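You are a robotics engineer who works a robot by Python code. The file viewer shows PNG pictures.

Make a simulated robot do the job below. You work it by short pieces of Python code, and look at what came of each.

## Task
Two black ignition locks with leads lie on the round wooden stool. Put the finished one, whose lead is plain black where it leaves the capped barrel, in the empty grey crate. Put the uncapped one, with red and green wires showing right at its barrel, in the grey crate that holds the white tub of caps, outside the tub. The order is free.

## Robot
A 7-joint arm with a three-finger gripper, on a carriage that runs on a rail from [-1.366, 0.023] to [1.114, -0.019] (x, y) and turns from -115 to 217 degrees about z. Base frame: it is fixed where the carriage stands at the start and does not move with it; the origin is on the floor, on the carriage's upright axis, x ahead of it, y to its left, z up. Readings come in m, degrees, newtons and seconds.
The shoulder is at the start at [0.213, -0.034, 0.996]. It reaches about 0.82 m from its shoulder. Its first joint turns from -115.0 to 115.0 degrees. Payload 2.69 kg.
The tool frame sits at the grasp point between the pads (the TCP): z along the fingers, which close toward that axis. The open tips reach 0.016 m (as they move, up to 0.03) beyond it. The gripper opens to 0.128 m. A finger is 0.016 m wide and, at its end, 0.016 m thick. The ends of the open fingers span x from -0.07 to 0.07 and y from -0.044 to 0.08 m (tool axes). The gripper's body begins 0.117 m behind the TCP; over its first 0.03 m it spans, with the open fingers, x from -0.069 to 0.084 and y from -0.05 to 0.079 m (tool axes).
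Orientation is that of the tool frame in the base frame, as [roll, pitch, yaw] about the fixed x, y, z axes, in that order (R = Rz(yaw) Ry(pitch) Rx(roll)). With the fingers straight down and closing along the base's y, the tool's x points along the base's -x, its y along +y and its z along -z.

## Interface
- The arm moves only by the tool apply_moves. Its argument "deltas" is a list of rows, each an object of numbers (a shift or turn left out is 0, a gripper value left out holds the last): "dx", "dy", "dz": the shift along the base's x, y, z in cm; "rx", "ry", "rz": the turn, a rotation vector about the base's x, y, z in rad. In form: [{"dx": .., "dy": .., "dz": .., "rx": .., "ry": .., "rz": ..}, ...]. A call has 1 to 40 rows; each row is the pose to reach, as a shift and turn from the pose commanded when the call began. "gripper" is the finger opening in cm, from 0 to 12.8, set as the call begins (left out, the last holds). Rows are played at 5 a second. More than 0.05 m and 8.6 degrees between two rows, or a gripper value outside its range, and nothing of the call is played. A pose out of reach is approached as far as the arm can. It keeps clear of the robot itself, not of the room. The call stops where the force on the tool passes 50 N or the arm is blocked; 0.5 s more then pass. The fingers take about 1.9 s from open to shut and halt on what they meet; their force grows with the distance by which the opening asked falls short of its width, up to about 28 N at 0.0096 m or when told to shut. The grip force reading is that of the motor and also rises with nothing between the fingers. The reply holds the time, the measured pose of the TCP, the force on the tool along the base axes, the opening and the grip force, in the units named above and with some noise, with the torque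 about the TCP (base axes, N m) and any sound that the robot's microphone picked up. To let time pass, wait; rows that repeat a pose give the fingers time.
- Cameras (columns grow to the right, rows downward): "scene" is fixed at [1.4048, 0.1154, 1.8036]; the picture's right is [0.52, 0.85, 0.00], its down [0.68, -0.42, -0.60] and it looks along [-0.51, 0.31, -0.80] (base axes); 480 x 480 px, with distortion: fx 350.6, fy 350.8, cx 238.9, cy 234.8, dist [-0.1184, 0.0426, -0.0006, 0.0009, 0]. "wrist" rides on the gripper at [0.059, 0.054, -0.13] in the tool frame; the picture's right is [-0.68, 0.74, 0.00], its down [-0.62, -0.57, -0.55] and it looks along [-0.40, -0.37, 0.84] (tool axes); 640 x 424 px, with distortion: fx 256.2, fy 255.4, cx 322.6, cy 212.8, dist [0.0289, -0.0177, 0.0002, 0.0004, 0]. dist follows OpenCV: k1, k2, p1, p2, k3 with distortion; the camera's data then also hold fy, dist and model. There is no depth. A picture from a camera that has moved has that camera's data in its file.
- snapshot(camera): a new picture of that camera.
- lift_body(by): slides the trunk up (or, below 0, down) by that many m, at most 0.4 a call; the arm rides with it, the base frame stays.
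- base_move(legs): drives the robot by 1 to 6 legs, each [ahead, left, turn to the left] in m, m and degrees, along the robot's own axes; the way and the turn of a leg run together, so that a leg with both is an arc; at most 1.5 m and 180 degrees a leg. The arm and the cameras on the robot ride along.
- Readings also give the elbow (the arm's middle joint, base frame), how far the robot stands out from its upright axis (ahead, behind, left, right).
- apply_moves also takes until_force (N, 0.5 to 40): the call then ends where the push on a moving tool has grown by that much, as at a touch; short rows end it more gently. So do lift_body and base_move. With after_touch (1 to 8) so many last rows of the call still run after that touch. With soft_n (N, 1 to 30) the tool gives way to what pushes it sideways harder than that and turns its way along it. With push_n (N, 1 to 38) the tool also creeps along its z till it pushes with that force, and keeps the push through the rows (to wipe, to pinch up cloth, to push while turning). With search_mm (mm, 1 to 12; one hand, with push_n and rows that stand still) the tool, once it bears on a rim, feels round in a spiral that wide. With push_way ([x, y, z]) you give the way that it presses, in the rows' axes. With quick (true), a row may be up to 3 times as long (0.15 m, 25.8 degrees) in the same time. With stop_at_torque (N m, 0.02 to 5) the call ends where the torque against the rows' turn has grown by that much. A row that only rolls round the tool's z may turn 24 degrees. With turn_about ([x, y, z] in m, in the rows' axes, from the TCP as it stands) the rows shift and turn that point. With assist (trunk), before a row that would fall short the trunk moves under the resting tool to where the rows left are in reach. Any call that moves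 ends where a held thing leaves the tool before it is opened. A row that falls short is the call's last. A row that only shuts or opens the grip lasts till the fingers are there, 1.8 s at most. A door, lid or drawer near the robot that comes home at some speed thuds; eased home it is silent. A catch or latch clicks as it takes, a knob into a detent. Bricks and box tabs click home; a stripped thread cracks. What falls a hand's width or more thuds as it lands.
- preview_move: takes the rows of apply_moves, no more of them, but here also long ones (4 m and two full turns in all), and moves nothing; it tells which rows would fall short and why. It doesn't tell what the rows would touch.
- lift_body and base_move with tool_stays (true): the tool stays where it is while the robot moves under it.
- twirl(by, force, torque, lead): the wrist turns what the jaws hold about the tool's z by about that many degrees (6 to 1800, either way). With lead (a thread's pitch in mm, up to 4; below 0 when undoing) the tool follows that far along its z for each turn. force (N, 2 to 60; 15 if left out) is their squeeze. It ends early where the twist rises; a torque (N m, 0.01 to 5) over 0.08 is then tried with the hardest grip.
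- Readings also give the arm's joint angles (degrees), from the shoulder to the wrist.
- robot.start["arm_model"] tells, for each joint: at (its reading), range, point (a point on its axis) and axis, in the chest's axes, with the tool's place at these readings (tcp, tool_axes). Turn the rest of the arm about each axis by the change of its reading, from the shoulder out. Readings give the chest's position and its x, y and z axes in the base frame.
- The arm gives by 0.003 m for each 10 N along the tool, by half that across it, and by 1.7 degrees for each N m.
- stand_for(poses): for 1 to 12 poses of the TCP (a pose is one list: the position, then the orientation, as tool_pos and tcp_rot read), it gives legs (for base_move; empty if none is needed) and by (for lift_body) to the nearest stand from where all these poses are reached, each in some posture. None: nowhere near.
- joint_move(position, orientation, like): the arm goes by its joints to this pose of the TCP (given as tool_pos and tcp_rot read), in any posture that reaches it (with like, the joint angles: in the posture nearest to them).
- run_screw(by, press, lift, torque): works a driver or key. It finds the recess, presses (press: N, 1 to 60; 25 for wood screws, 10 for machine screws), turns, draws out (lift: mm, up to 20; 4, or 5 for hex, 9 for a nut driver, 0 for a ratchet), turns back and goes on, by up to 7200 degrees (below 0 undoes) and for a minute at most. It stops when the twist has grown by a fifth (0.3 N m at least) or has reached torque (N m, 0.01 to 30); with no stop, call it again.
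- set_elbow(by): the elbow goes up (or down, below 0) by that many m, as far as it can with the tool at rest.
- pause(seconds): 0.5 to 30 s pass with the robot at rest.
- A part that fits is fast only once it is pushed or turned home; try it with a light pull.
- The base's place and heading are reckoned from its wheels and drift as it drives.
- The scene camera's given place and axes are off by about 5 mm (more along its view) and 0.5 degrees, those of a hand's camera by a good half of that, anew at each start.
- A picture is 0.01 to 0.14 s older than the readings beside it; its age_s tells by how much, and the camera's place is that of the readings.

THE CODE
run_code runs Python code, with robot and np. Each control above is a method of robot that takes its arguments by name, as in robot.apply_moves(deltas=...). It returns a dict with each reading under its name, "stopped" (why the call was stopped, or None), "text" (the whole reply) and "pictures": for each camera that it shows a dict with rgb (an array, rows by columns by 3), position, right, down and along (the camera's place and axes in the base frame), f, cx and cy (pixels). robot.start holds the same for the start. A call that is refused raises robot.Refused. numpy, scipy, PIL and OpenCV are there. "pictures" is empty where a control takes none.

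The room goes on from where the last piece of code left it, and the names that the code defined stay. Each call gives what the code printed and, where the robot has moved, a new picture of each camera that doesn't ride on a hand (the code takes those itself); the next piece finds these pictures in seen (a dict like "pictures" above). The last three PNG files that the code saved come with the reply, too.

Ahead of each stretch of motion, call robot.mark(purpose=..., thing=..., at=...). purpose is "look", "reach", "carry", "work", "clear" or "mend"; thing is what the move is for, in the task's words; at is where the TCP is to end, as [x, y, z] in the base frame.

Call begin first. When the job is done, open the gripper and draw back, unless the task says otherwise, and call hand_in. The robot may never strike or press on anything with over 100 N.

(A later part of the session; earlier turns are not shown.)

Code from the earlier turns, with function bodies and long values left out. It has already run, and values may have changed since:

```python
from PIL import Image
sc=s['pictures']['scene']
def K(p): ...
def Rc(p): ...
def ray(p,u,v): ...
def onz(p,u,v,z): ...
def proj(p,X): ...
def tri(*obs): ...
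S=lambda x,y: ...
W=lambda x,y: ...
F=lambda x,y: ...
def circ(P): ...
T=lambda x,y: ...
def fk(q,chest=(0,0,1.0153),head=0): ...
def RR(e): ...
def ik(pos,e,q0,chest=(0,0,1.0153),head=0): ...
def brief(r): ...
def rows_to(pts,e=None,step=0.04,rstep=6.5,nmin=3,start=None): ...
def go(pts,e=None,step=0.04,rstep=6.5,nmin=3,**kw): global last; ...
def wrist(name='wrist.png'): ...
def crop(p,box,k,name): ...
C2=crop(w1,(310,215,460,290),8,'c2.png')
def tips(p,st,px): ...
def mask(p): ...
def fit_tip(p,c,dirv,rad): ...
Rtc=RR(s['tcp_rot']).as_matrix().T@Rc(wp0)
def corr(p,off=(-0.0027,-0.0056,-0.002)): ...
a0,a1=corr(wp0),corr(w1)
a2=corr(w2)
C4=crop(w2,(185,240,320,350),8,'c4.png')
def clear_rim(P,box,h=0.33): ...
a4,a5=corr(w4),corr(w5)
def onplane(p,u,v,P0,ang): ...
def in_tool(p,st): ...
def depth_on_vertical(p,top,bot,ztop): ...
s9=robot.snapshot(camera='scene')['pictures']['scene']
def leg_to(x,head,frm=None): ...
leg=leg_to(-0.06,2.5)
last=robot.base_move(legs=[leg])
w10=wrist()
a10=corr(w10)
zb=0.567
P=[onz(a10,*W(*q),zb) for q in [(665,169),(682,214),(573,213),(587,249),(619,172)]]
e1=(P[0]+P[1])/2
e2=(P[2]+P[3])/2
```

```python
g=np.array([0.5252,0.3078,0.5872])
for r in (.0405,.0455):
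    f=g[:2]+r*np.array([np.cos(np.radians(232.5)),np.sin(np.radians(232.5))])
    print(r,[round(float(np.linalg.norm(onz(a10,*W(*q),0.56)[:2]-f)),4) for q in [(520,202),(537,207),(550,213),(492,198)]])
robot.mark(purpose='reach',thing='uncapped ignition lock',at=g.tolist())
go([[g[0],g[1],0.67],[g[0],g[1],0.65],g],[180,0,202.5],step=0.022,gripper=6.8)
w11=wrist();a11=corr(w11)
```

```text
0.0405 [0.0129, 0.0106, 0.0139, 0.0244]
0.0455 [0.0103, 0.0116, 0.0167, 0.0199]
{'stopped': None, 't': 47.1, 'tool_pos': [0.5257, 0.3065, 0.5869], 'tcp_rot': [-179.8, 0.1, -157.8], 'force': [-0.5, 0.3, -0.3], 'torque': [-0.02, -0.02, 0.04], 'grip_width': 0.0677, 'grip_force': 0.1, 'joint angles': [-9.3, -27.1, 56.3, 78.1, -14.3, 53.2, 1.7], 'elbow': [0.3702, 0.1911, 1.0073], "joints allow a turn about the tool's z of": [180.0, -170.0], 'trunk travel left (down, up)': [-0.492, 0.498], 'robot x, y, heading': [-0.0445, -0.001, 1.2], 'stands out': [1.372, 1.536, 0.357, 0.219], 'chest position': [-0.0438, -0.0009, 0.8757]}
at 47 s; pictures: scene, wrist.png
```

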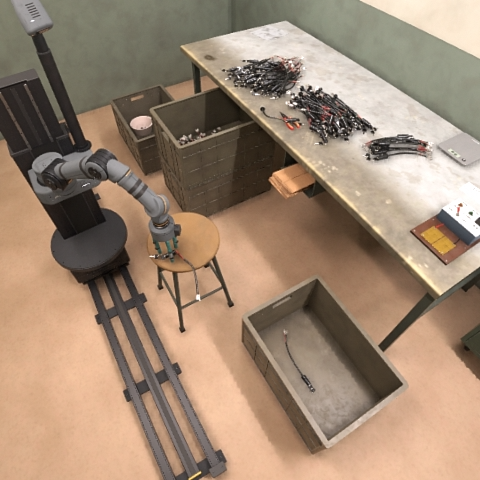

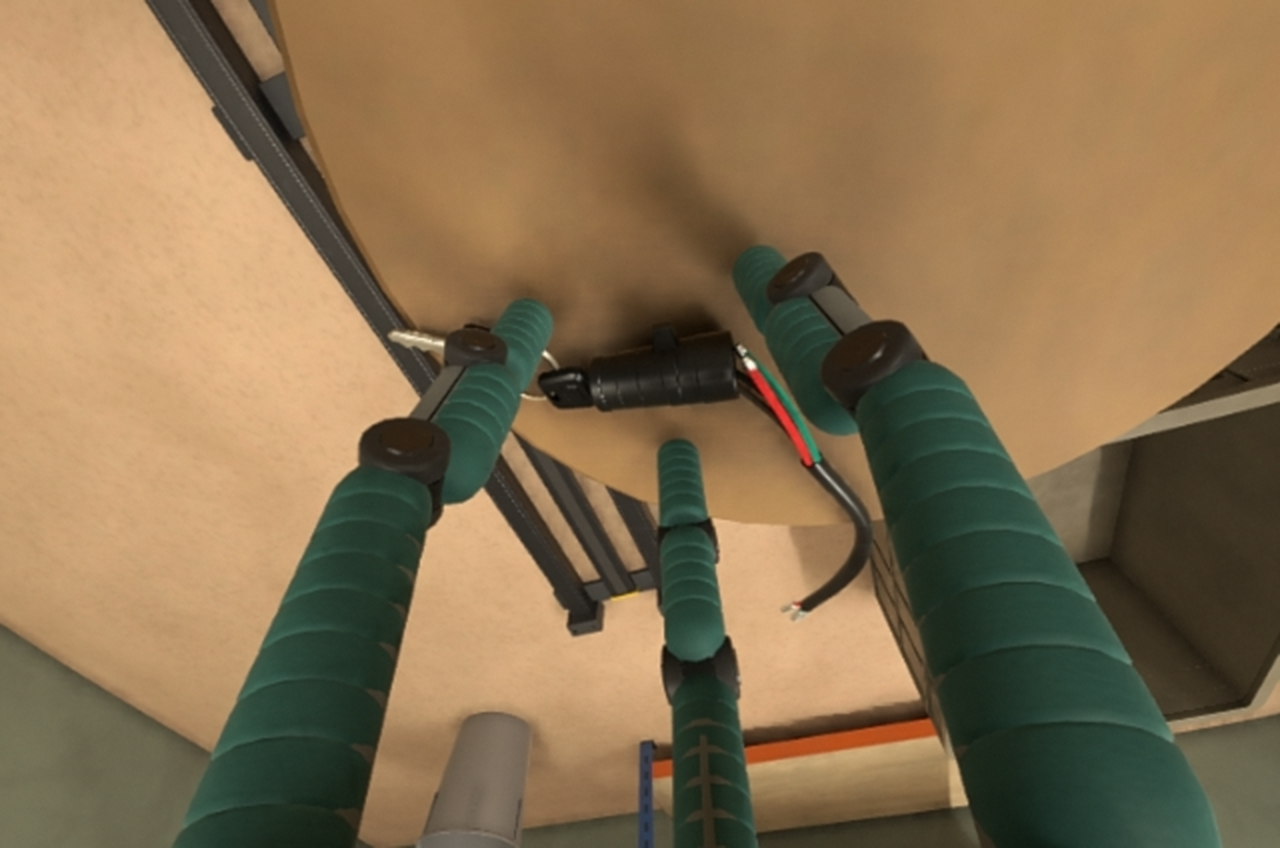

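```python
P=[onz(a11,*W(*q),0.567) for q in [(731,331),(739,400),(591,358),(600,411)]]
e1=(P[0]+P[1])/2;e2=(P[2]+P[3])/2;ax=(e1-e2)/np.linalg.norm(e1-e2)
Rt=Rc(w11)@Rtc.T;tcp=np.array(w11['position'])-Rt@[0.059,0.054,-0.13]
print(tcp,e1,e2,(e1-tcp)@ax,(e2-tcp)@ax)
tcp=np.array(last['tool_pos']);off=((e1+e2)/2-tcp)@ax;print(off,(e1-tcp)@ax,(e2-tcp)@ax)
if abs(off)<0.003:
    last=robot.apply_moves(deltas=[{}],gripper=0);brief(last)
    w12=wrist()
```

```text
[0.5245 0.3062 0.5891] [0.5369 0.3304 0.567 ] [0.527  0.2839 0.567 ] 0.026217479937662127 -0.021266257745150494
0.0019133889271690024 0.02565525776857534 -0.02182847991423728
{'stopped': None, 't': 48.2, 'tool_pos': [0.5257, 0.3065, 0.5871], 'tcp_rot': [-179.9, 0.0, -157.3], 'force': [0.5, 0.3, -0.3], 'mean force': [0.16, -0.09, 0.03], 'torque': [0.01, -0.02, -0.02], 'grip_width': 0.0299, 'grip_force': 28.3, 'joint angles': [-9.3, -27.1, 56.3, 78.1, -14.3, 53.1, 1.3], 'elbow': [0.3702, 0.1911, 1.0073], "joints allow a turn about the tool's z of": [180.0, -170.0], 'trunk travel left (down, up)': [-0.492, 0.498], 'robot x, y, heading': [-0.0445, -0.001, 1.2], 'stands out': [1.372, 1.536, 0.357, 0.219], 'chest position': [-0.0438, -0.0009, 0.8757]}
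at 48 s; pictures: scene, wrist.png
```

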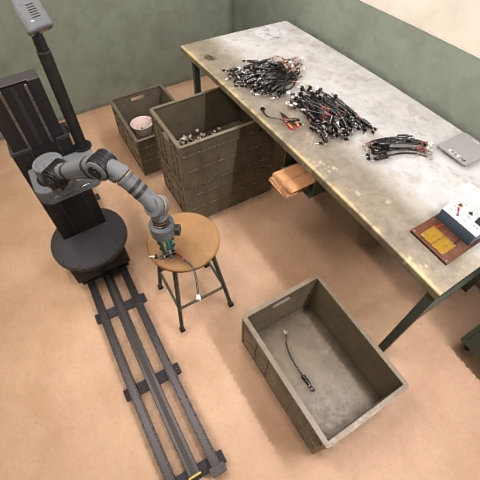

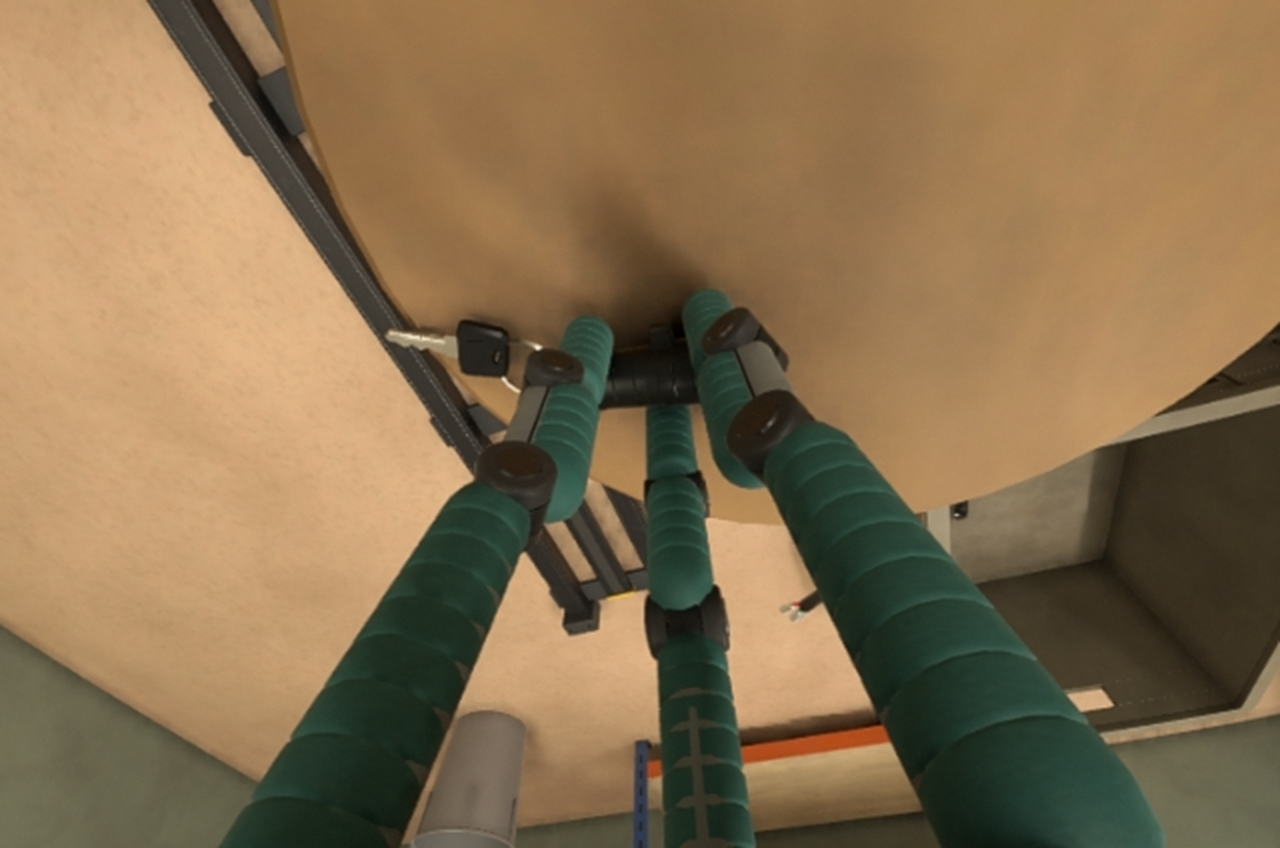

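```python
path=[[0.5257,0.3065,0.78],[0.50,0.285,0.88],[0.42,0.215,0.92]]
pv=robot.preview_move(deltas=rows_to(path,[180,0,202.5],step=0.035))['text'];print(pv)
if 'every row' in pv:
    robot.mark(purpose='carry',thing='uncapped ignition lock to the grey crate with the white tub',at=[-0.76,0.665,0.075])
    go(path,[180,0,202.5],step=0.035)
    w13=wrist()
    s13=robot.snapshot(camera='scene')['pictures']['scene'];C13=crop(s13,(50,110,230,310),6,'c13.png')
```

```text
every row is in reach
{'stopped': None, 't': 51.9, 'tool_pos': [0.4189, 0.2134, 0.9208], 'tcp_rot': [179.8, -0.2, -157.7], 'force': [-0.5, 0.8, -0.2], 'torque': [0.02, 0.01, -0.03], 'grip_width': 0.0299, 'grip_force': 27.6, 'joint angles': [-10.3, -24.1, 8.6, 78.4, -37.4, 114.0, -24.1], 'elbow': [0.2319, 0.0796, 1.1566], "joints allow a turn about the tool's z of": [210.0, -150.0], 'trunk travel left (down, up)': [-0.492, 0.498], 'robot x, y, heading': [-0.0445, -0.001, 1.2], 'stands out': [1.372, 1.536, 0.267, 0.218], 'chest position': [-0.0438, -0.0011, 0.8757]}
at 53 s; pictures: scene, wrist.png, c13.png
```

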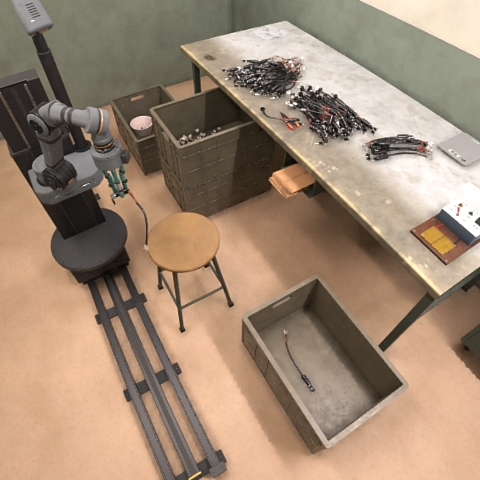

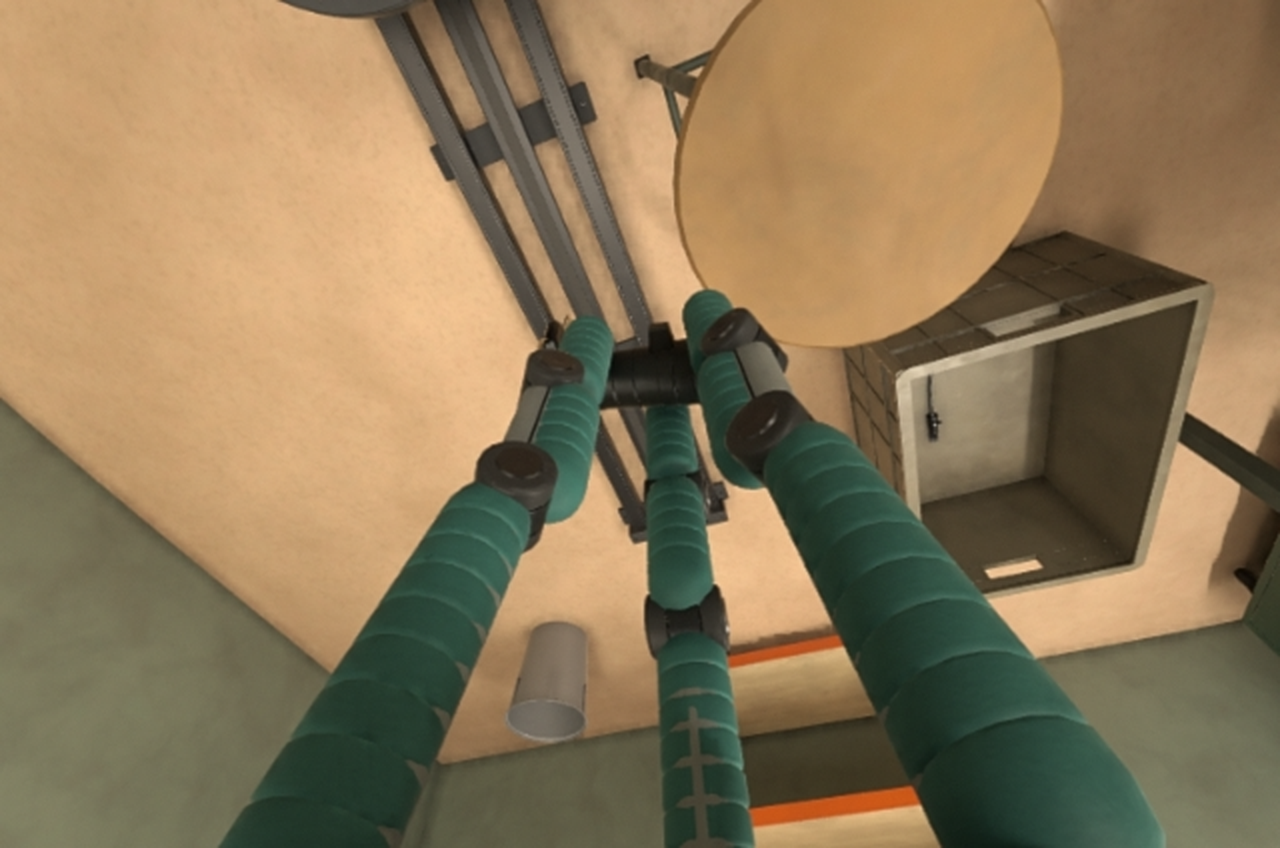

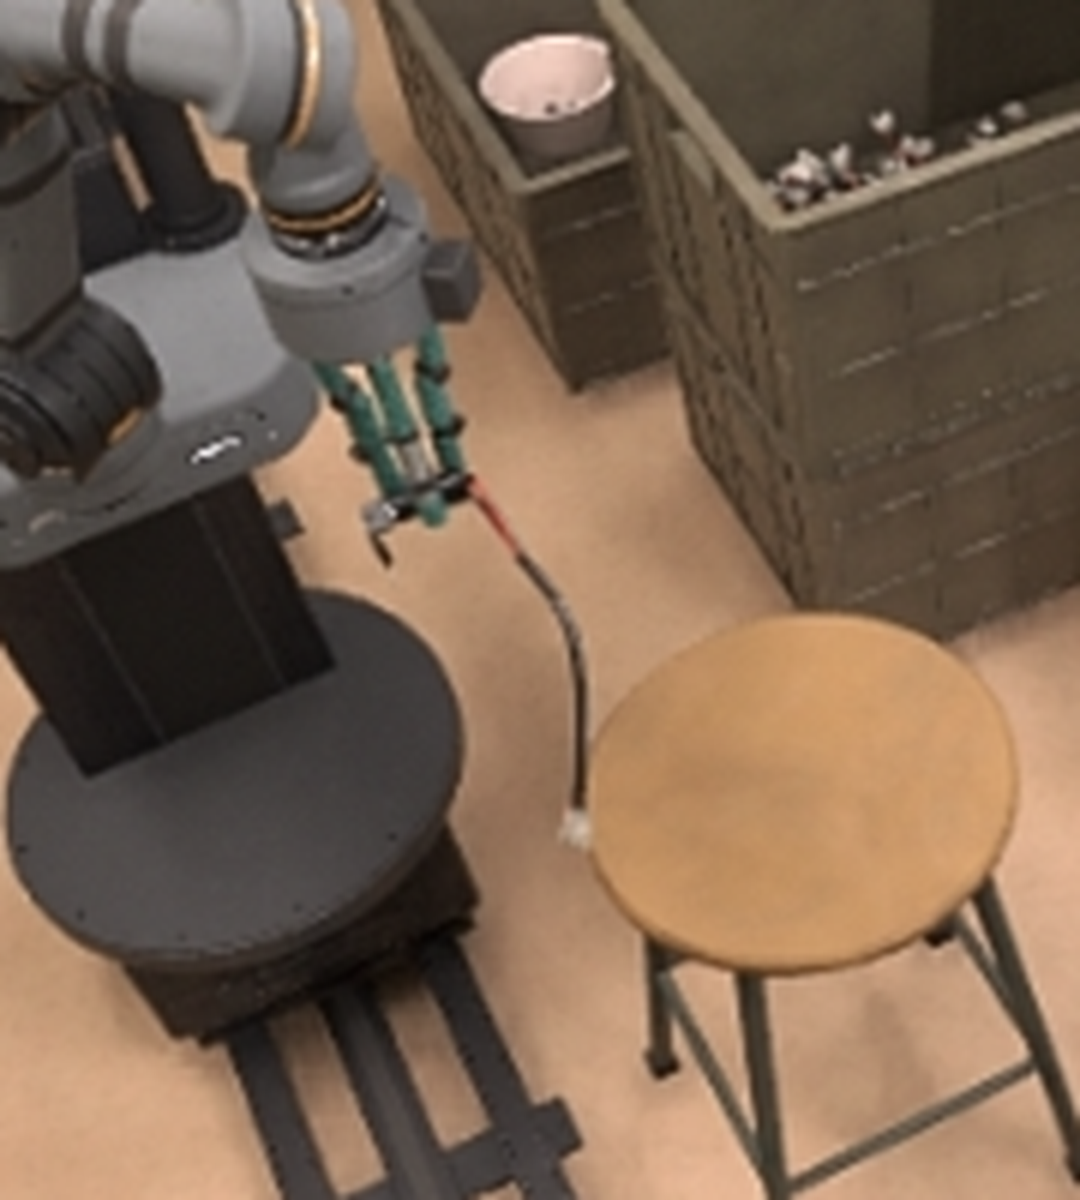

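```python
print(onplane(s13,*C13(575,838),[0.42,0.225,0.9],0))
leg=leg_to(-0.80,68);print(leg)
robot.mark(purpose='carry',thing='uncapped ignition lock to the grey crate with the white tub',at=[-0.76,0.665,0.075])
last=robot.base_move(legs=[leg]);brief(last)
w14=wrist();a14=corr(w14)
s14=robot.snapshot(camera='scene')['pictures']['scene'];C14=crop(s14,(40,0,200,180),6,'c14.png')
```

```text
[0.3873 0.225  0.4623]
[-0.6498809685296417, 0.4668671307214803, 66.8]
{'stopped': None, 't': 57.0, 'tool_pos': [-0.8219, 0.5236, 0.9213], 'tcp_rot': [179.9, 0.1, -91.1], 'force': [0.7, 0.2, -1.1], 'torque': [0.0, 0.02, 0.01], 'grip_width': 0.0299, 'grip_force': 28.3, 'joint angles': [-10.3, -24.2, 8.3, 78.9, -37.1, 113.2, -23.6], 'elbow': [-0.7743, 0.2957, 1.1543], 'trunk travel left (down, up)': [-0.492, 0.498], 'robot x, y, heading': [-0.8051, 0.0102, 68.3], 'stands out': [0.877, 0.388, 0.76, 2.036], 'chest position': [-0.8099, 0.0126, 0.8756], 'cut short': 'leg 1'}
at 57 s; pictures: scene, wrist.png, c14.png
```

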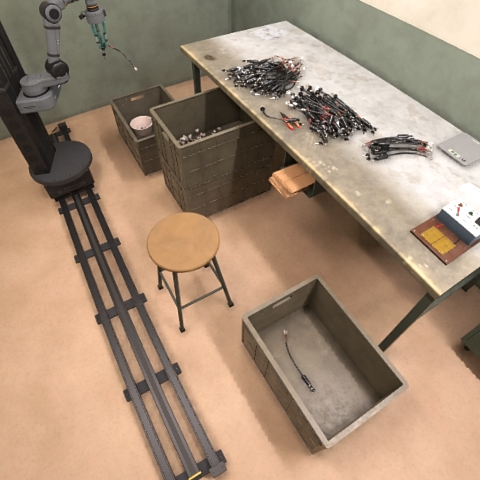

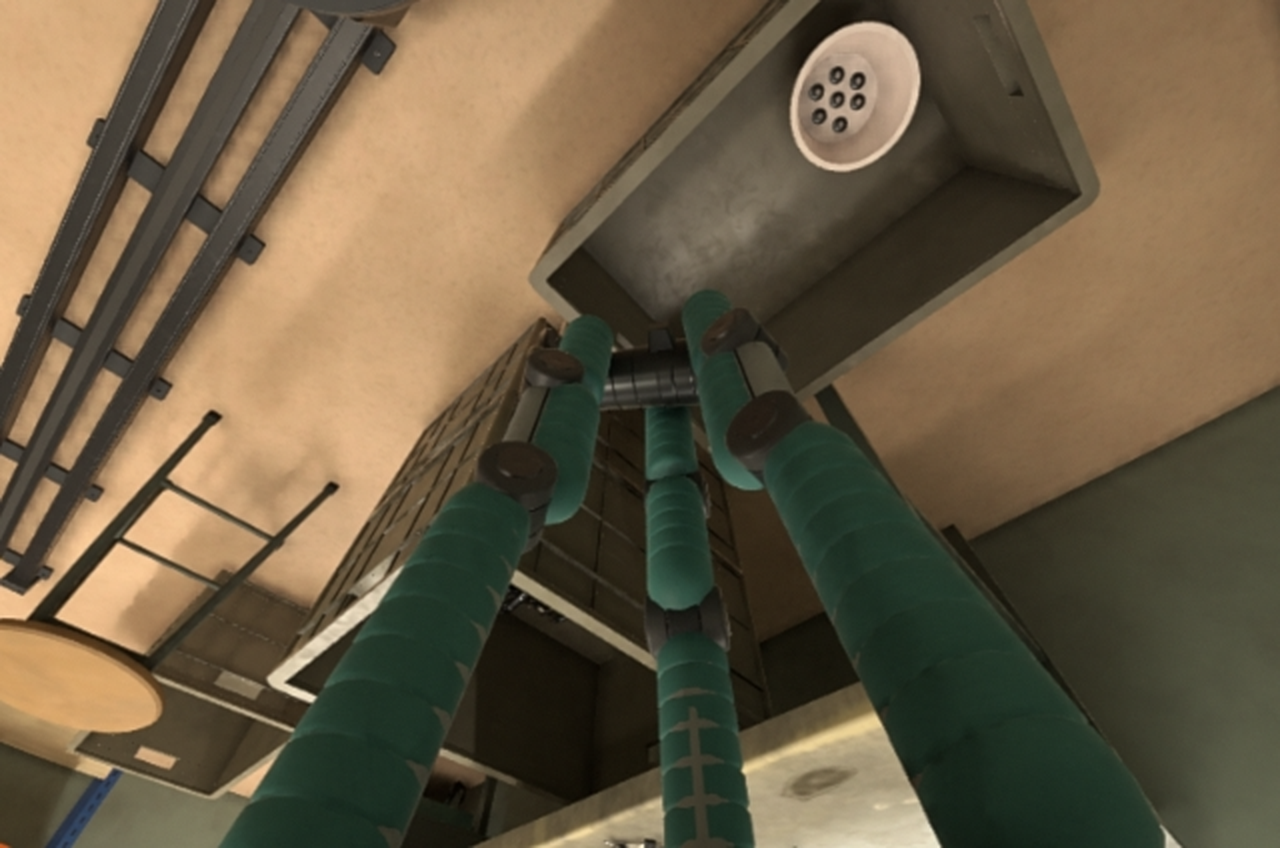

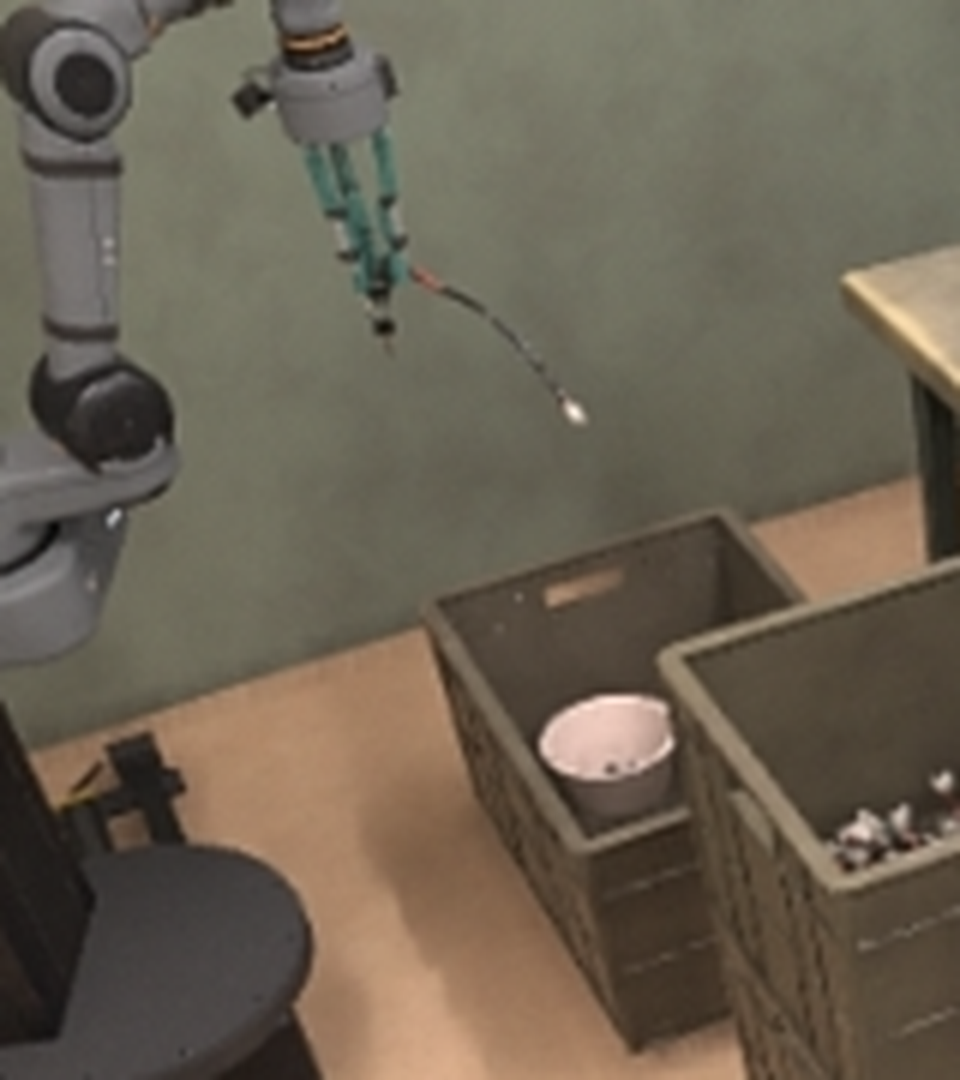

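```python
print('rim inner',[onz(a14,*W(*q),.331) for q in [(546,281),(1081,195),(818,2),(995,2),(800,390)]])
print('floor corner',onz(a14,*W(967,167),.043))
for z in (.13,.15,.17):
    P=np.array([onz(a14,*W(*q),z) for q in [(790,110),(810,53),(868,21),(910,42),(921,85),(895,145),(840,172),(803,153)]]);print('tub',z,circ(P))
print('big',[onz(a14,*W(*q),.63) for q in [(515,572),(655,660)]])
print('table',onz(a14,*W(860,685),.78),onz(a14,*W(745,730),.78))
ta=in_tool(s13,(np.array([0.4189,0.2134,0.9208]),[180,0,-157.7]));tb=in_tool(s14,(np.array(last['tool_pos']),last['tcp_rot']))
Xe,res=tri((ta,*C13(575,842)),(tb,*C14(583,423)));Xb,res2=tri((ta,*C13(380,518)),(tb,*C14(380,295)))
print('lead end',RR(last['tcp_rot']).apply(Xe),res,'key',RR(last['tcp_rot']).apply(Xb),res2)
qq=last['joint angles']
for yaw in (300,315):
  for ch,z in ((.476,.075),(.876,.70)):
    q,e=ik([-0.76,0.675,z],[180,0,yaw],qq,(-0.805,0.012,ch),68.3);P=fk(q,(-0.805,0.012,ch),68.3)[0];print(yaw,ch,q,e,P[3],clear_rim(P,(-1.2,-.57,.52,.96)))
```

```text
rim inner [array([-0.6175,  0.5354,  0.331 ]), array([-1.2018,  0.9409,  0.331 ]), array([-1.0645,  0.5415,  0.331 ]), array([-1.2042,  0.6738,  0.331 ]), array([-0.7765,  0.9324,  0.331 ])]
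floor corner [-1.2043  0.9437  0.043 ]
tub 0.13 (array([-1.0929,  0.6991]), np.float64(0.09613446217312065))
tub 0.15 (array([-1.0881,  0.694 ]), np.float64(0.0940511114750573))
tub 0.17 (array([-1.0834,  0.689 ]), np.float64(0.09196776077699566))
big [array([-0.4244,  0.7124,  0.63  ]), array([-0.4226,  0.9614,  0.63  ])]
table [-0.6951  0.9484  0.78  ] [-0.5662  0.9392  0.78  ]
lead end [ 0.0702  0.1542 -0.1912] [0.0052, 0.0052] key [ 0.0281 -0.0065 -0.0266] [0.0034, 0.0034]
300 0.476 [ -0.4 -25.5  75.7  64.8 -12.   45.9 -37.7] 0.0 [-0.7469  0.5003  0.5129] [0.184, 0.106, 0.13]
300 0.876 [ -3.3 -21.8  46.7  68.5 -21.5  76.5 -48.2] 0.0 [-0.7471  0.4495  1.0475] [0.625, 0.663, 0.392]
315 0.476 [  0.4 -26.6  75.9  64.3 -12.1  46.2 -52.6] 0.0 [-0.7463  0.4995  0.5119] [0.183, 0.105, 0.13]
315 0.876 [ -2.4 -22.9  46.9  68.  -21.6  76.8 -63. ] 0.0 [-0.7457  0.4492  1.0466] [0.625, 0.663, 0.392]
at 57 s; pictures: none, as the robot has not moved
```

```python
path=[[-0.775,0.68,0.84],[-0.77,0.69,0.68]]
pv=robot.preview_move(deltas=rows_to(path,[180,0,297],step=0.03))['text'];print(pv)
if 'every row' in pv:
    robot.mark(purpose='carry',thing='uncapped ignition lock into the grey crate, beside the white tub',at=[-0.805,0.665,0.075])
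    go(path,[180,0,297],step=0.03)
    w15=wrist('w15.png');a15=corr(w15)
    if last['stopped'] is None and abs(last['tool_pos'][1]-0.69)<0.01:
        last=robot.lift_body(by=-0.4);brief(last)
    w16=wrist();a16=corr(w16)
    s16=robot.snapshot(camera='scene')['pictures']['scene'];C14=crop(s16,(40,20,200,200),6,'c14.png')
```

```text
every row is in reach
{'stopped': None, 't': 60.7, 'tool_pos': [-0.7706, 0.6901, 0.6799], 'tcp_rot': [-179.8, 0.0, -63.0], 'force': [0.0, 0.2, 0.0], 'torque': [0.02, -0.02, 0.01], 'grip_width': 0.0299, 'grip_force': 27.6, 'joint angles': [-4.9, -20.7, 50.8, 65.1, -21.3, 75.3, -44.3], 'elbow': [-0.7571, 0.465, 1.0294], "joints allow a turn about the tool's z of": [240.0, -120.0], 'trunk travel left (down, up)': [-0.492, 0.498], 'robot x, y, heading': [-0.8054, 0.0102, 68.3], 'stands out': [0.876, 0.388, 0.759, 2.036], 'chest position': [-0.8104, 0.0124, 0.8757]}
{'stopped': None, 't': 66.3, 'tool_pos': [-0.7717, 0.6905, 0.2797], 'tcp_rot': [-179.8, -0.1, -63.0], 'force': [-0.1, -0.2, -0.9], 'torque': [-0.02, 0.0, 0.01], 'grip_width': 0.0299, 'grip_force': 27.6, 'joint angles': [-3.3, -22.8, 51.3, 64.0, -21.6, 76.2, -44.1], 'elbow': [-0.7577, 0.4635, 0.6263], 'trunk travel left (down, up)': [-0.092, 0.898], 'robot x, y, heading': [-0.8054, 0.0102, 68.3], 'stands out': [0.876, 0.388, 0.759, 2.036], 'chest position': [-0.8095, 0.0134, 0.4754]}
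at 66 s; pictures: scene, w15.png, wrist.png, c14.png
```

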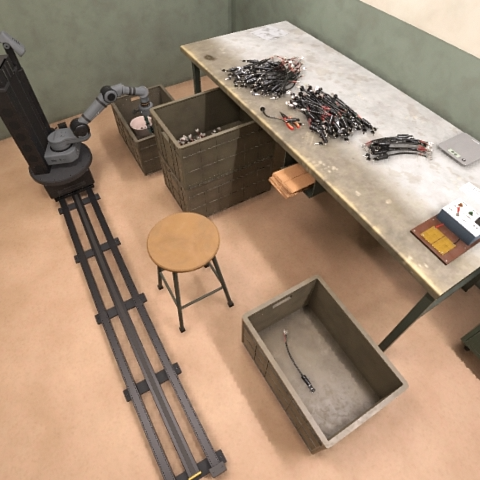

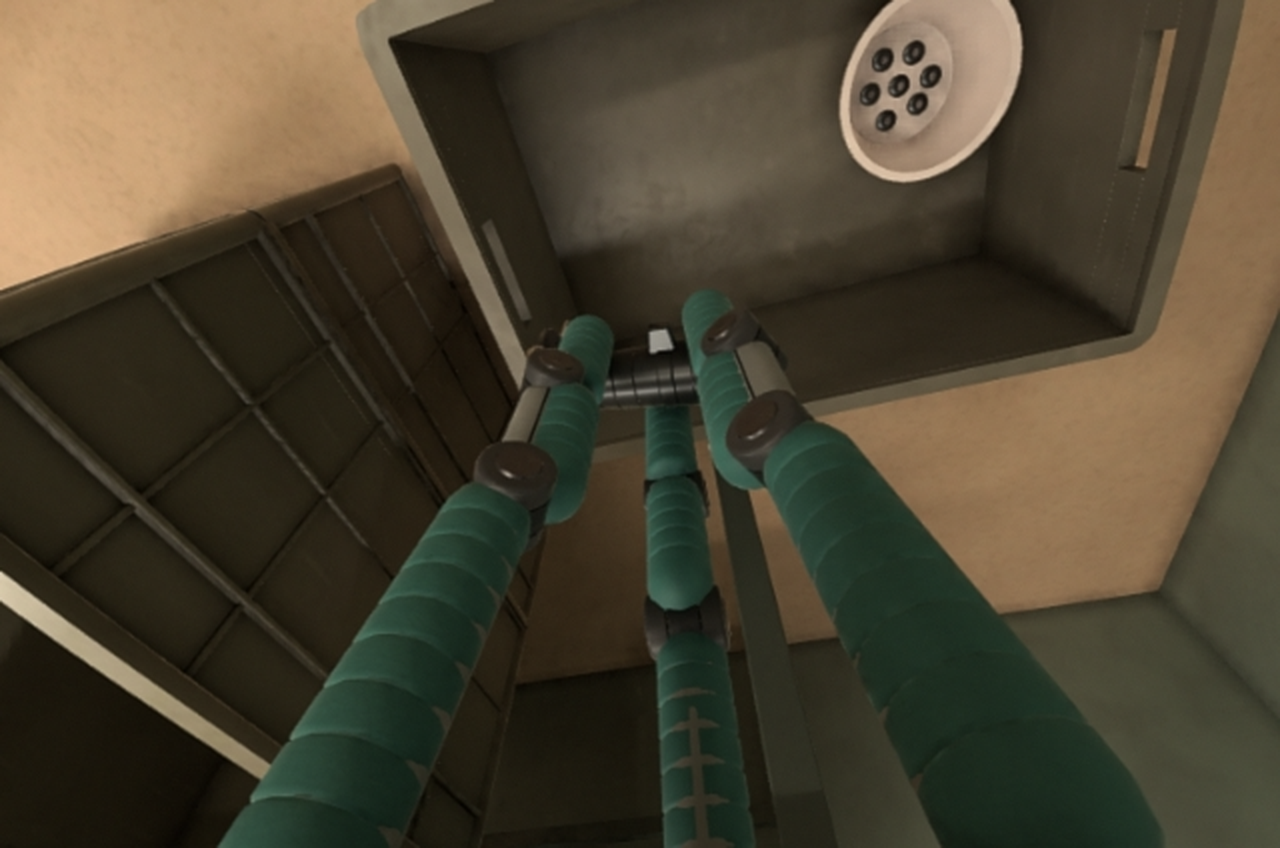

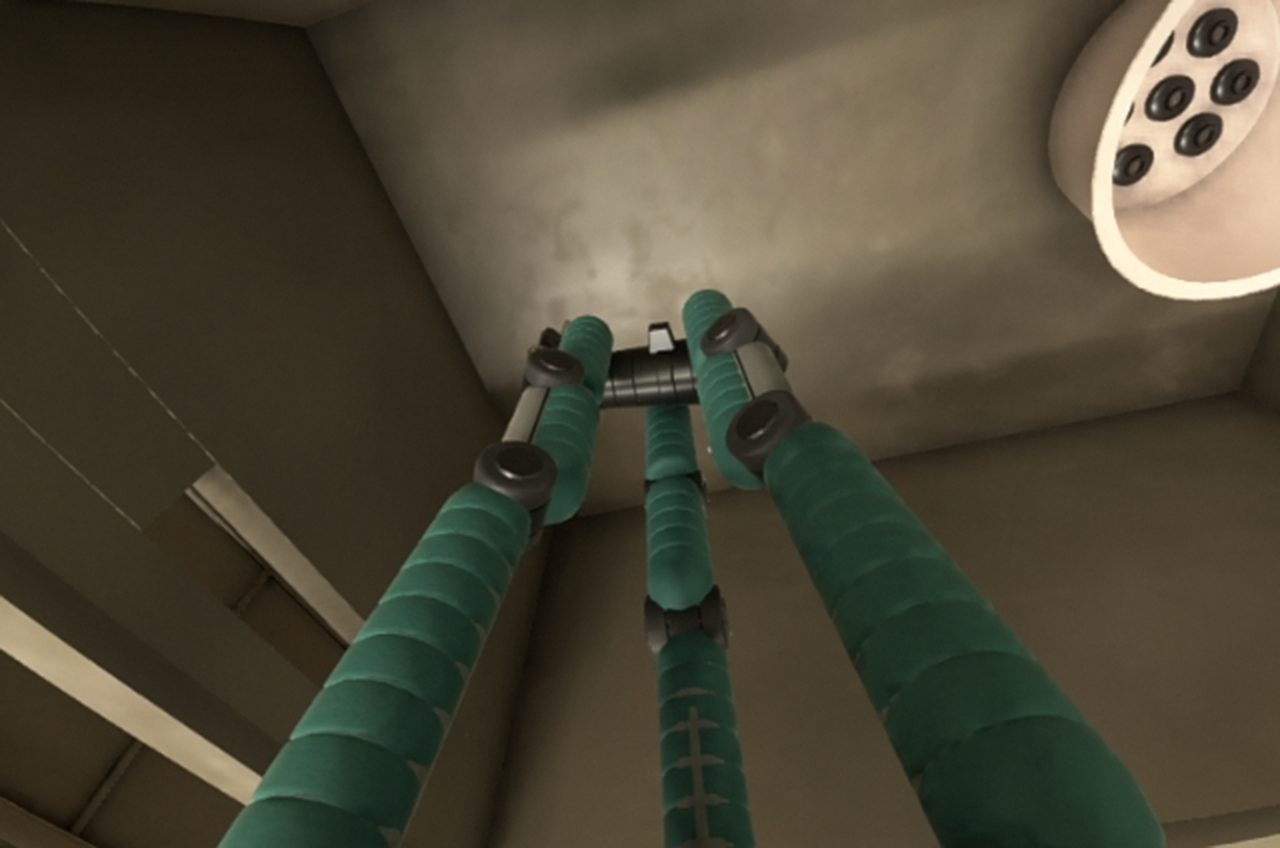

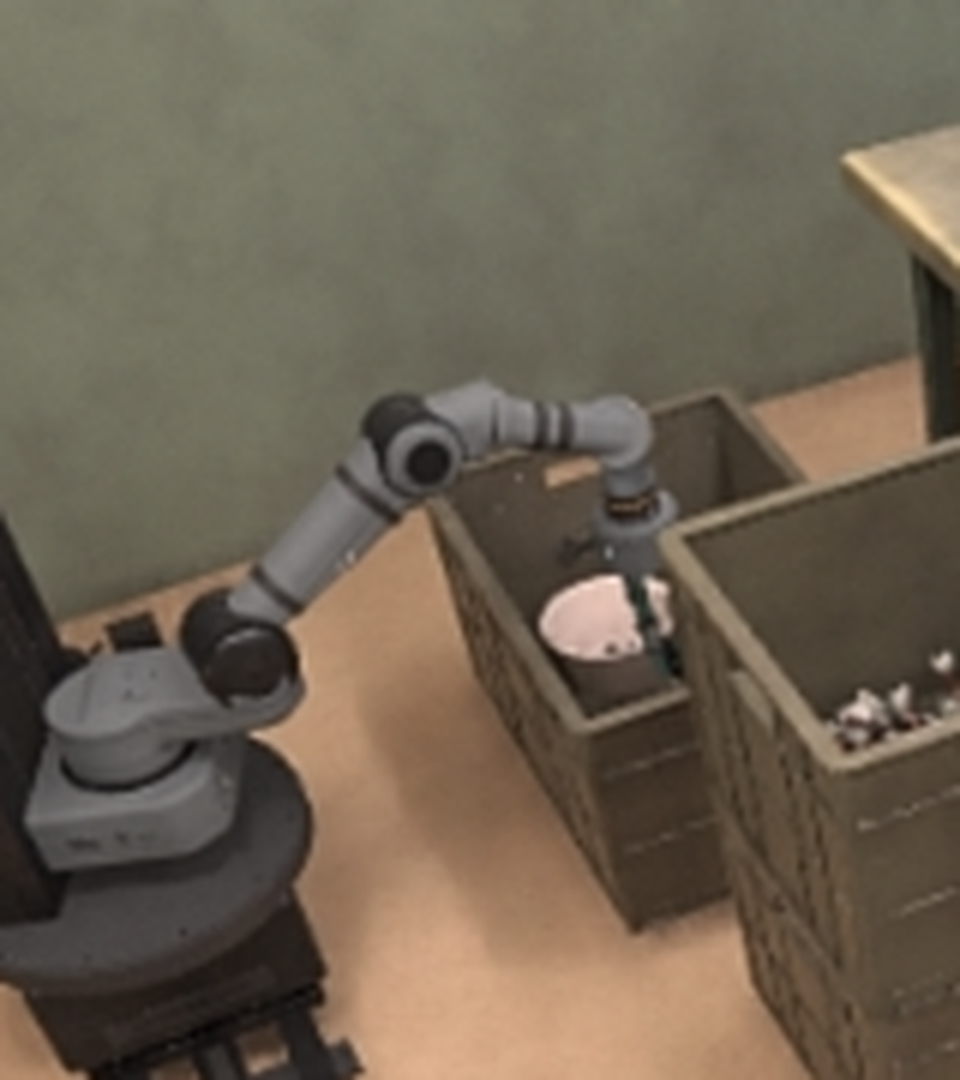

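```python
print(tri((a15,*W(487,52)),(a16,*W(304,28))))
print(tri((a14,*W(967,167)),(a15,*W(982,254)),(a16,*W(1238,392))))
for z in (.03,.043,.055): print(z,[onz(a16,*W(*q),z) for q in [(304,28),(1238,392),(585,515)]])
print('tub edge',onz(a16,*W(1092,190),.15))
print('lead end',proj(a16,np.array(last['tool_pos'])+RR(last['tcp_rot']).apply(Xe))*2)
```

```text
(array([-0.6138,  0.5356,  0.0495]), [0.0026, 0.0026])
(array([-1.2055,  0.9485,  0.0385]), [0.0025, 0.0014, 0.0032])
0.03 [array([-0.6034,  0.5338,  0.03  ]), array([-1.2135,  0.9591,  0.03  ]), array([-0.633 ,  0.9454,  0.03  ])]
0.043 [array([-0.6097,  0.5366,  0.043 ]), array([-1.1991,  0.9474,  0.043 ]), array([-0.6383,  0.9342,  0.043 ])]
0.055 [array([-0.6156,  0.5391,  0.055 ]), array([-1.1858,  0.9366,  0.055 ]), array([-0.6432,  0.9238,  0.055 ])]
tub edge [-0.9779  0.7105  0.15  ]
lead end [[719.6889 450.739 ]]
at 66 s; pictures: none, as the robot has not moved
```

```python
robot.mark(purpose='carry',thing='uncapped ignition lock into the grey crate, beside the white tub',at=[-0.812,0.682,0.075])
path=[[-0.768,0.692,0.16],[-0.768,0.692,0.13],[-0.805,0.684,0.092]]
pv=robot.preview_move(deltas=rows_to(path,[180,0,300],step=0.025))['text'];print(pv)
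if 'every row' in pv:
    go(path,[180,0,300],step=0.025)
    if last['stopped'] is None and last['force'][2]<3:
        rows=[dict(dx=-min(k,5)*0.15,dy=-min(k,5)*0.04,dz=-0.3*k) for k in range(1,10)]
        last=robot.apply_moves(deltas=rows,until_force=4.5);print(last['text'])
w17=wrist()
```

```text
every row is in reach
{'stopped': None, 't': 69.2, 'tool_pos': [-0.8048, 0.6826, 0.0916], 'tcp_rot': [179.8, 0.0, -60.0], 'force': [-0.6, 0.0, -0.8], 'torque': [0.0, -0.03, 0.0], 'grip_width': 0.0299, 'grip_force': 28.2, 'joint angles': [-4.3, -25.4, 74.0, 63.9, -12.6, 49.1, -35.2], 'elbow': [-0.7769, 0.5009, 0.523], "joints allow a turn about the tool's z of": [210.0, -130.0], 'trunk travel left (down, up)': [-0.092, 0.898], 'robot x, y, heading': [-0.8054, 0.0102, 68.3], 'stands out': [0.876, 0.388, 0.759, 2.036], 'chest position': [-0.8095, 0.0134, 0.4754]}
t: 70.3
tool_pos: [-0.8059, 0.6827, 0.0903]
tcp_rot: [179.9, 0.0, -60.0]
force: [-1.3, -0.7, 2.0]
torque: [-0.02, -0.09, -0.03]
grip_width: 0.0299
grip_force: 27.8
joint angles: [-4.5, -25.4, 74.2, 63.8, -12.7, 48.9, -34.8]
elbow: [-0.7812, 0.5014, 0.5222]
joints allow a turn about the tool's z of: [210.0, -130.0]
trunk travel left (down, up): [-0.092, 0.898]
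robot x, y, heading: [-0.8054, 0.0102, 68.3]
stands out: [0.876, 0.388, 0.759, 2.036]
chest position: [-0.8095, 0.0133, 0.4753]
chest axes: [[0.3729, 0.9279, 0.0002], [-0.9279, 0.3729, 0.0001], [0.0, -0.0002, 1.0]]
stopped in row 3: the force on the tool changed by as much as was asked; the commanded pose now lies on the row's line, as far along as the tool got
at 70 s; pictures: scene, wrist.png
```

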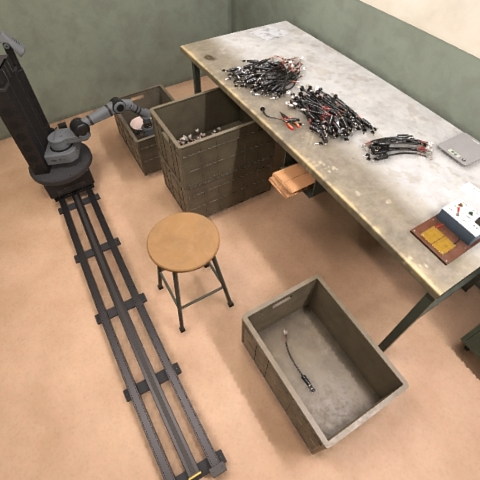

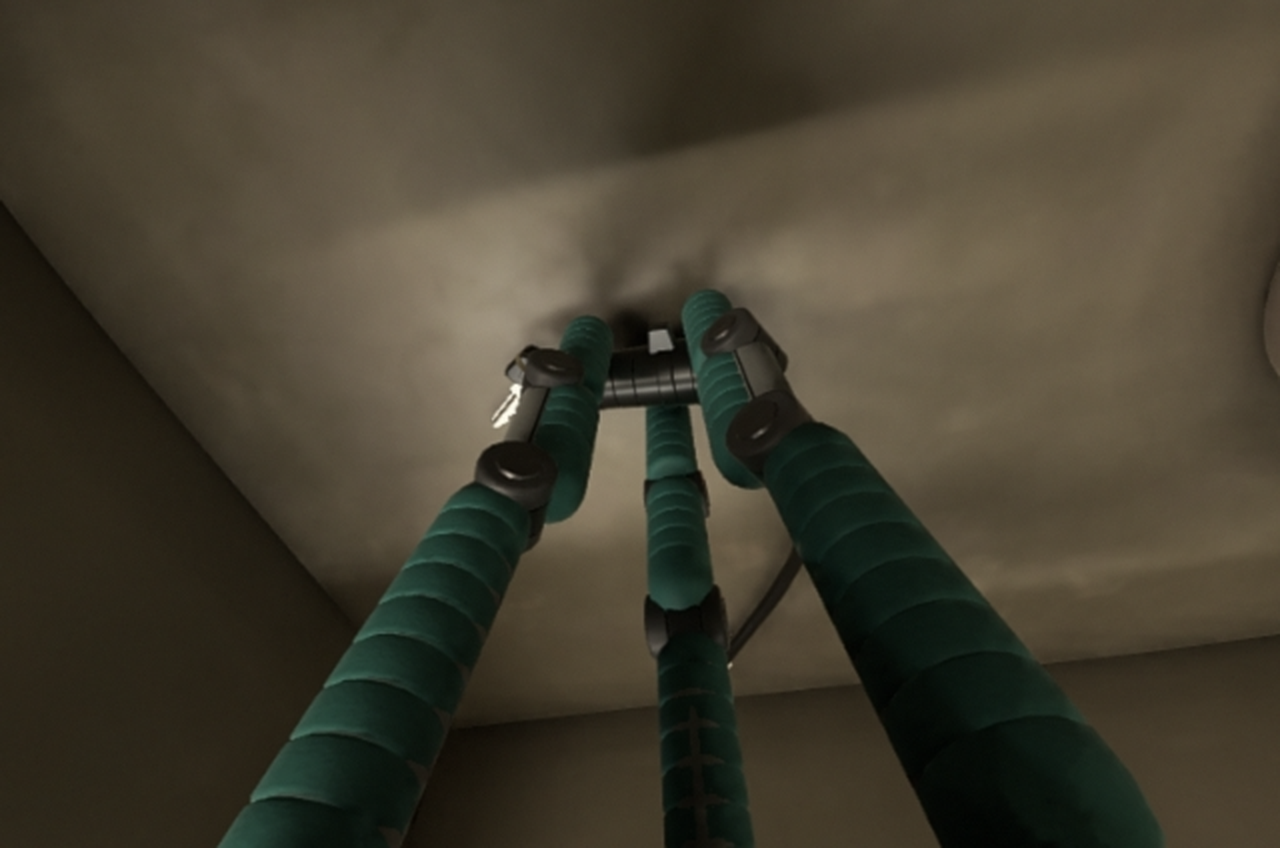

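```python
robot.mark(purpose='carry',thing='uncapped ignition lock into the grey crate, beside the white tub',at=[-0.822,0.676,0.075])
xs=[.4,.8,1.1,1.35,1.5,1.6,1.65,1.65,1.65];zs=[.15,.35,.6,.85,1.1,1.35,1.6,1.85,2.1]
last=robot.apply_moves(deltas=[dict(dx=-x,dy=-0.4*x,dz=-z) for x,z in zip(xs,zs)],until_force=5);print(last['text'])
w18=wrist()
```

```text
t: 72.6
tool_pos: [-0.8216, 0.6757, 0.0763]
tcp_rot: [179.9, 0.0, -60.1]
force: [-0.8, 0.1, 0.5]
torque: [-0.01, -0.02, -0.02]
grip_width: 0.0299
grip_force: 28.2
joint angles: [-5.2, -26.5, 75.8, 64.5, -11.8, 46.2, -32.4]
elbow: [-0.7927, 0.5037, 0.5118]
joints allow a turn about the tool's z of: [210.0, -140.0]
trunk travel left (down, up): [-0.092, 0.898]
robot x, y, heading: [-0.8054, 0.0102, 68.3]
stands out: [0.876, 0.388, 0.759, 2.036]
chest position: [-0.8095, 0.0134, 0.4753]
chest axes: [[0.3728, 0.9279, 0.0001], [-0.9279, 0.3728, 0.0], [0.0, -0.0001, 1.0]]
stopped in row 9: the force on the tool changed by as much as was asked; the commanded pose now lies on the row's line, as far along as the tool got
at 73 s; pictures: scene, wrist.png
```

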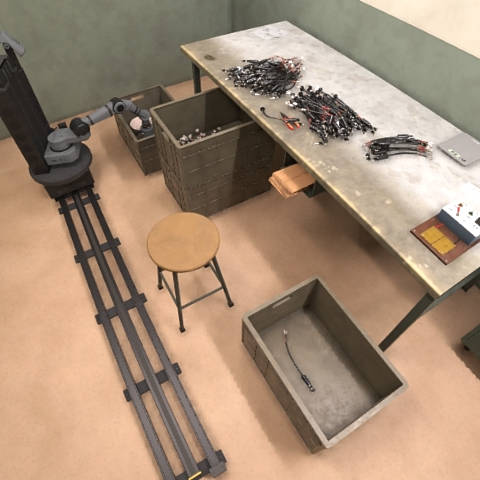

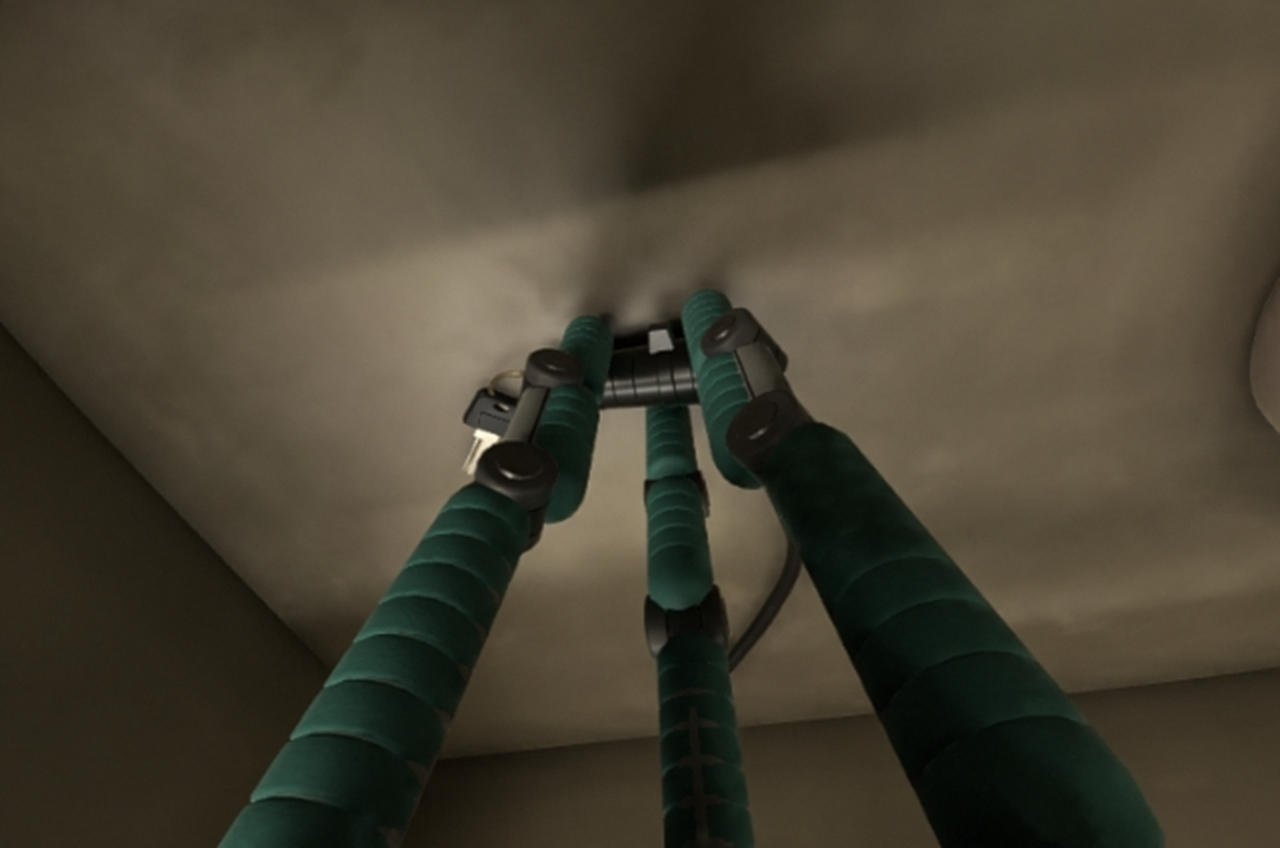

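```python
path=[[-0.8216,0.6757,0.25],[-0.8216,0.6757,0.36],[-0.82,0.61,0.48]]
pv=robot.preview_move(deltas=rows_to(path,None,step=0.042))['text'];print(pv)
if 'every row' in pv:
    robot.mark(purpose='clear',thing='uncapped ignition lock',at=path[-1])
    last=robot.apply_moves(deltas=[{}],gripper=6.8);brief(last)
    go(path,None,step=0.042)
    w19=wrist()
    s19=robot.snapshot(camera='scene')['pictures']['scene']
    Image.fromarray(np.hstack([sc['rgb'],s19['rgb']])).resize((1920,960),Image.LANCZOS).save('cmp.png')
```

```text
every row is in reach
{'stopped': None, 't': 73.8, 'tool_pos': [-0.8213, 0.6758, 0.0763], 'tcp_rot': [179.9, 0.1, -60.1], 'force': [0.2, 0.5, 0.0], 'mean force': [-0.3, 0.12, -0.05], 'torque': [0.01, -0.01, 0.0], 'grip_width': 0.0674, 'grip_force': 0.0, 'joint angles': [-5.1, -26.5, 75.8, 64.5, -11.8, 46.2, -32.4], 'elbow': [-0.7892, 0.5022, 0.5106], "joints allow a turn about the tool's z of": [210.0, -140.0], 'trunk travel left (down, up)': [-0.092, 0.898], 'robot x, y, heading': [-0.8054, 0.0102, 68.3], 'stands out': [0.876, 0.388, 0.759, 2.036], 'chest position': [-0.8095, 0.0134, 0.4754]}
{'stopped': None, 't': 77.1, 'tool_pos': [-0.8205, 0.6098, 0.4776], 'tcp_rot': [179.9, 0.2, -60.0], 'force': [-0.6, -0.8, 0.0], 'torque': [0.05, -0.01, 0.0], 'grip_width': 0.0674, 'grip_force': 0.0, 'joint angles': [-9.9, -21.5, 26.3, 62.2, -36.1, 111.3, -56.6], 'elbow': [-0.7809, 0.3792, 0.7181], "joints allow a turn about the tool's z of": [240.0, -110.0], 'trunk travel left (down, up)': [-0.092, 0.898], 'robot x, y, heading': [-0.8054, 0.0102, 68.3], 'stands out': [0.876, 0.388, 0.759, 2.036], 'chest position': [-0.8095, 0.0133, 0.4754]}
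at 77 s; pictures: scene, wrist.png, cmp.png
```

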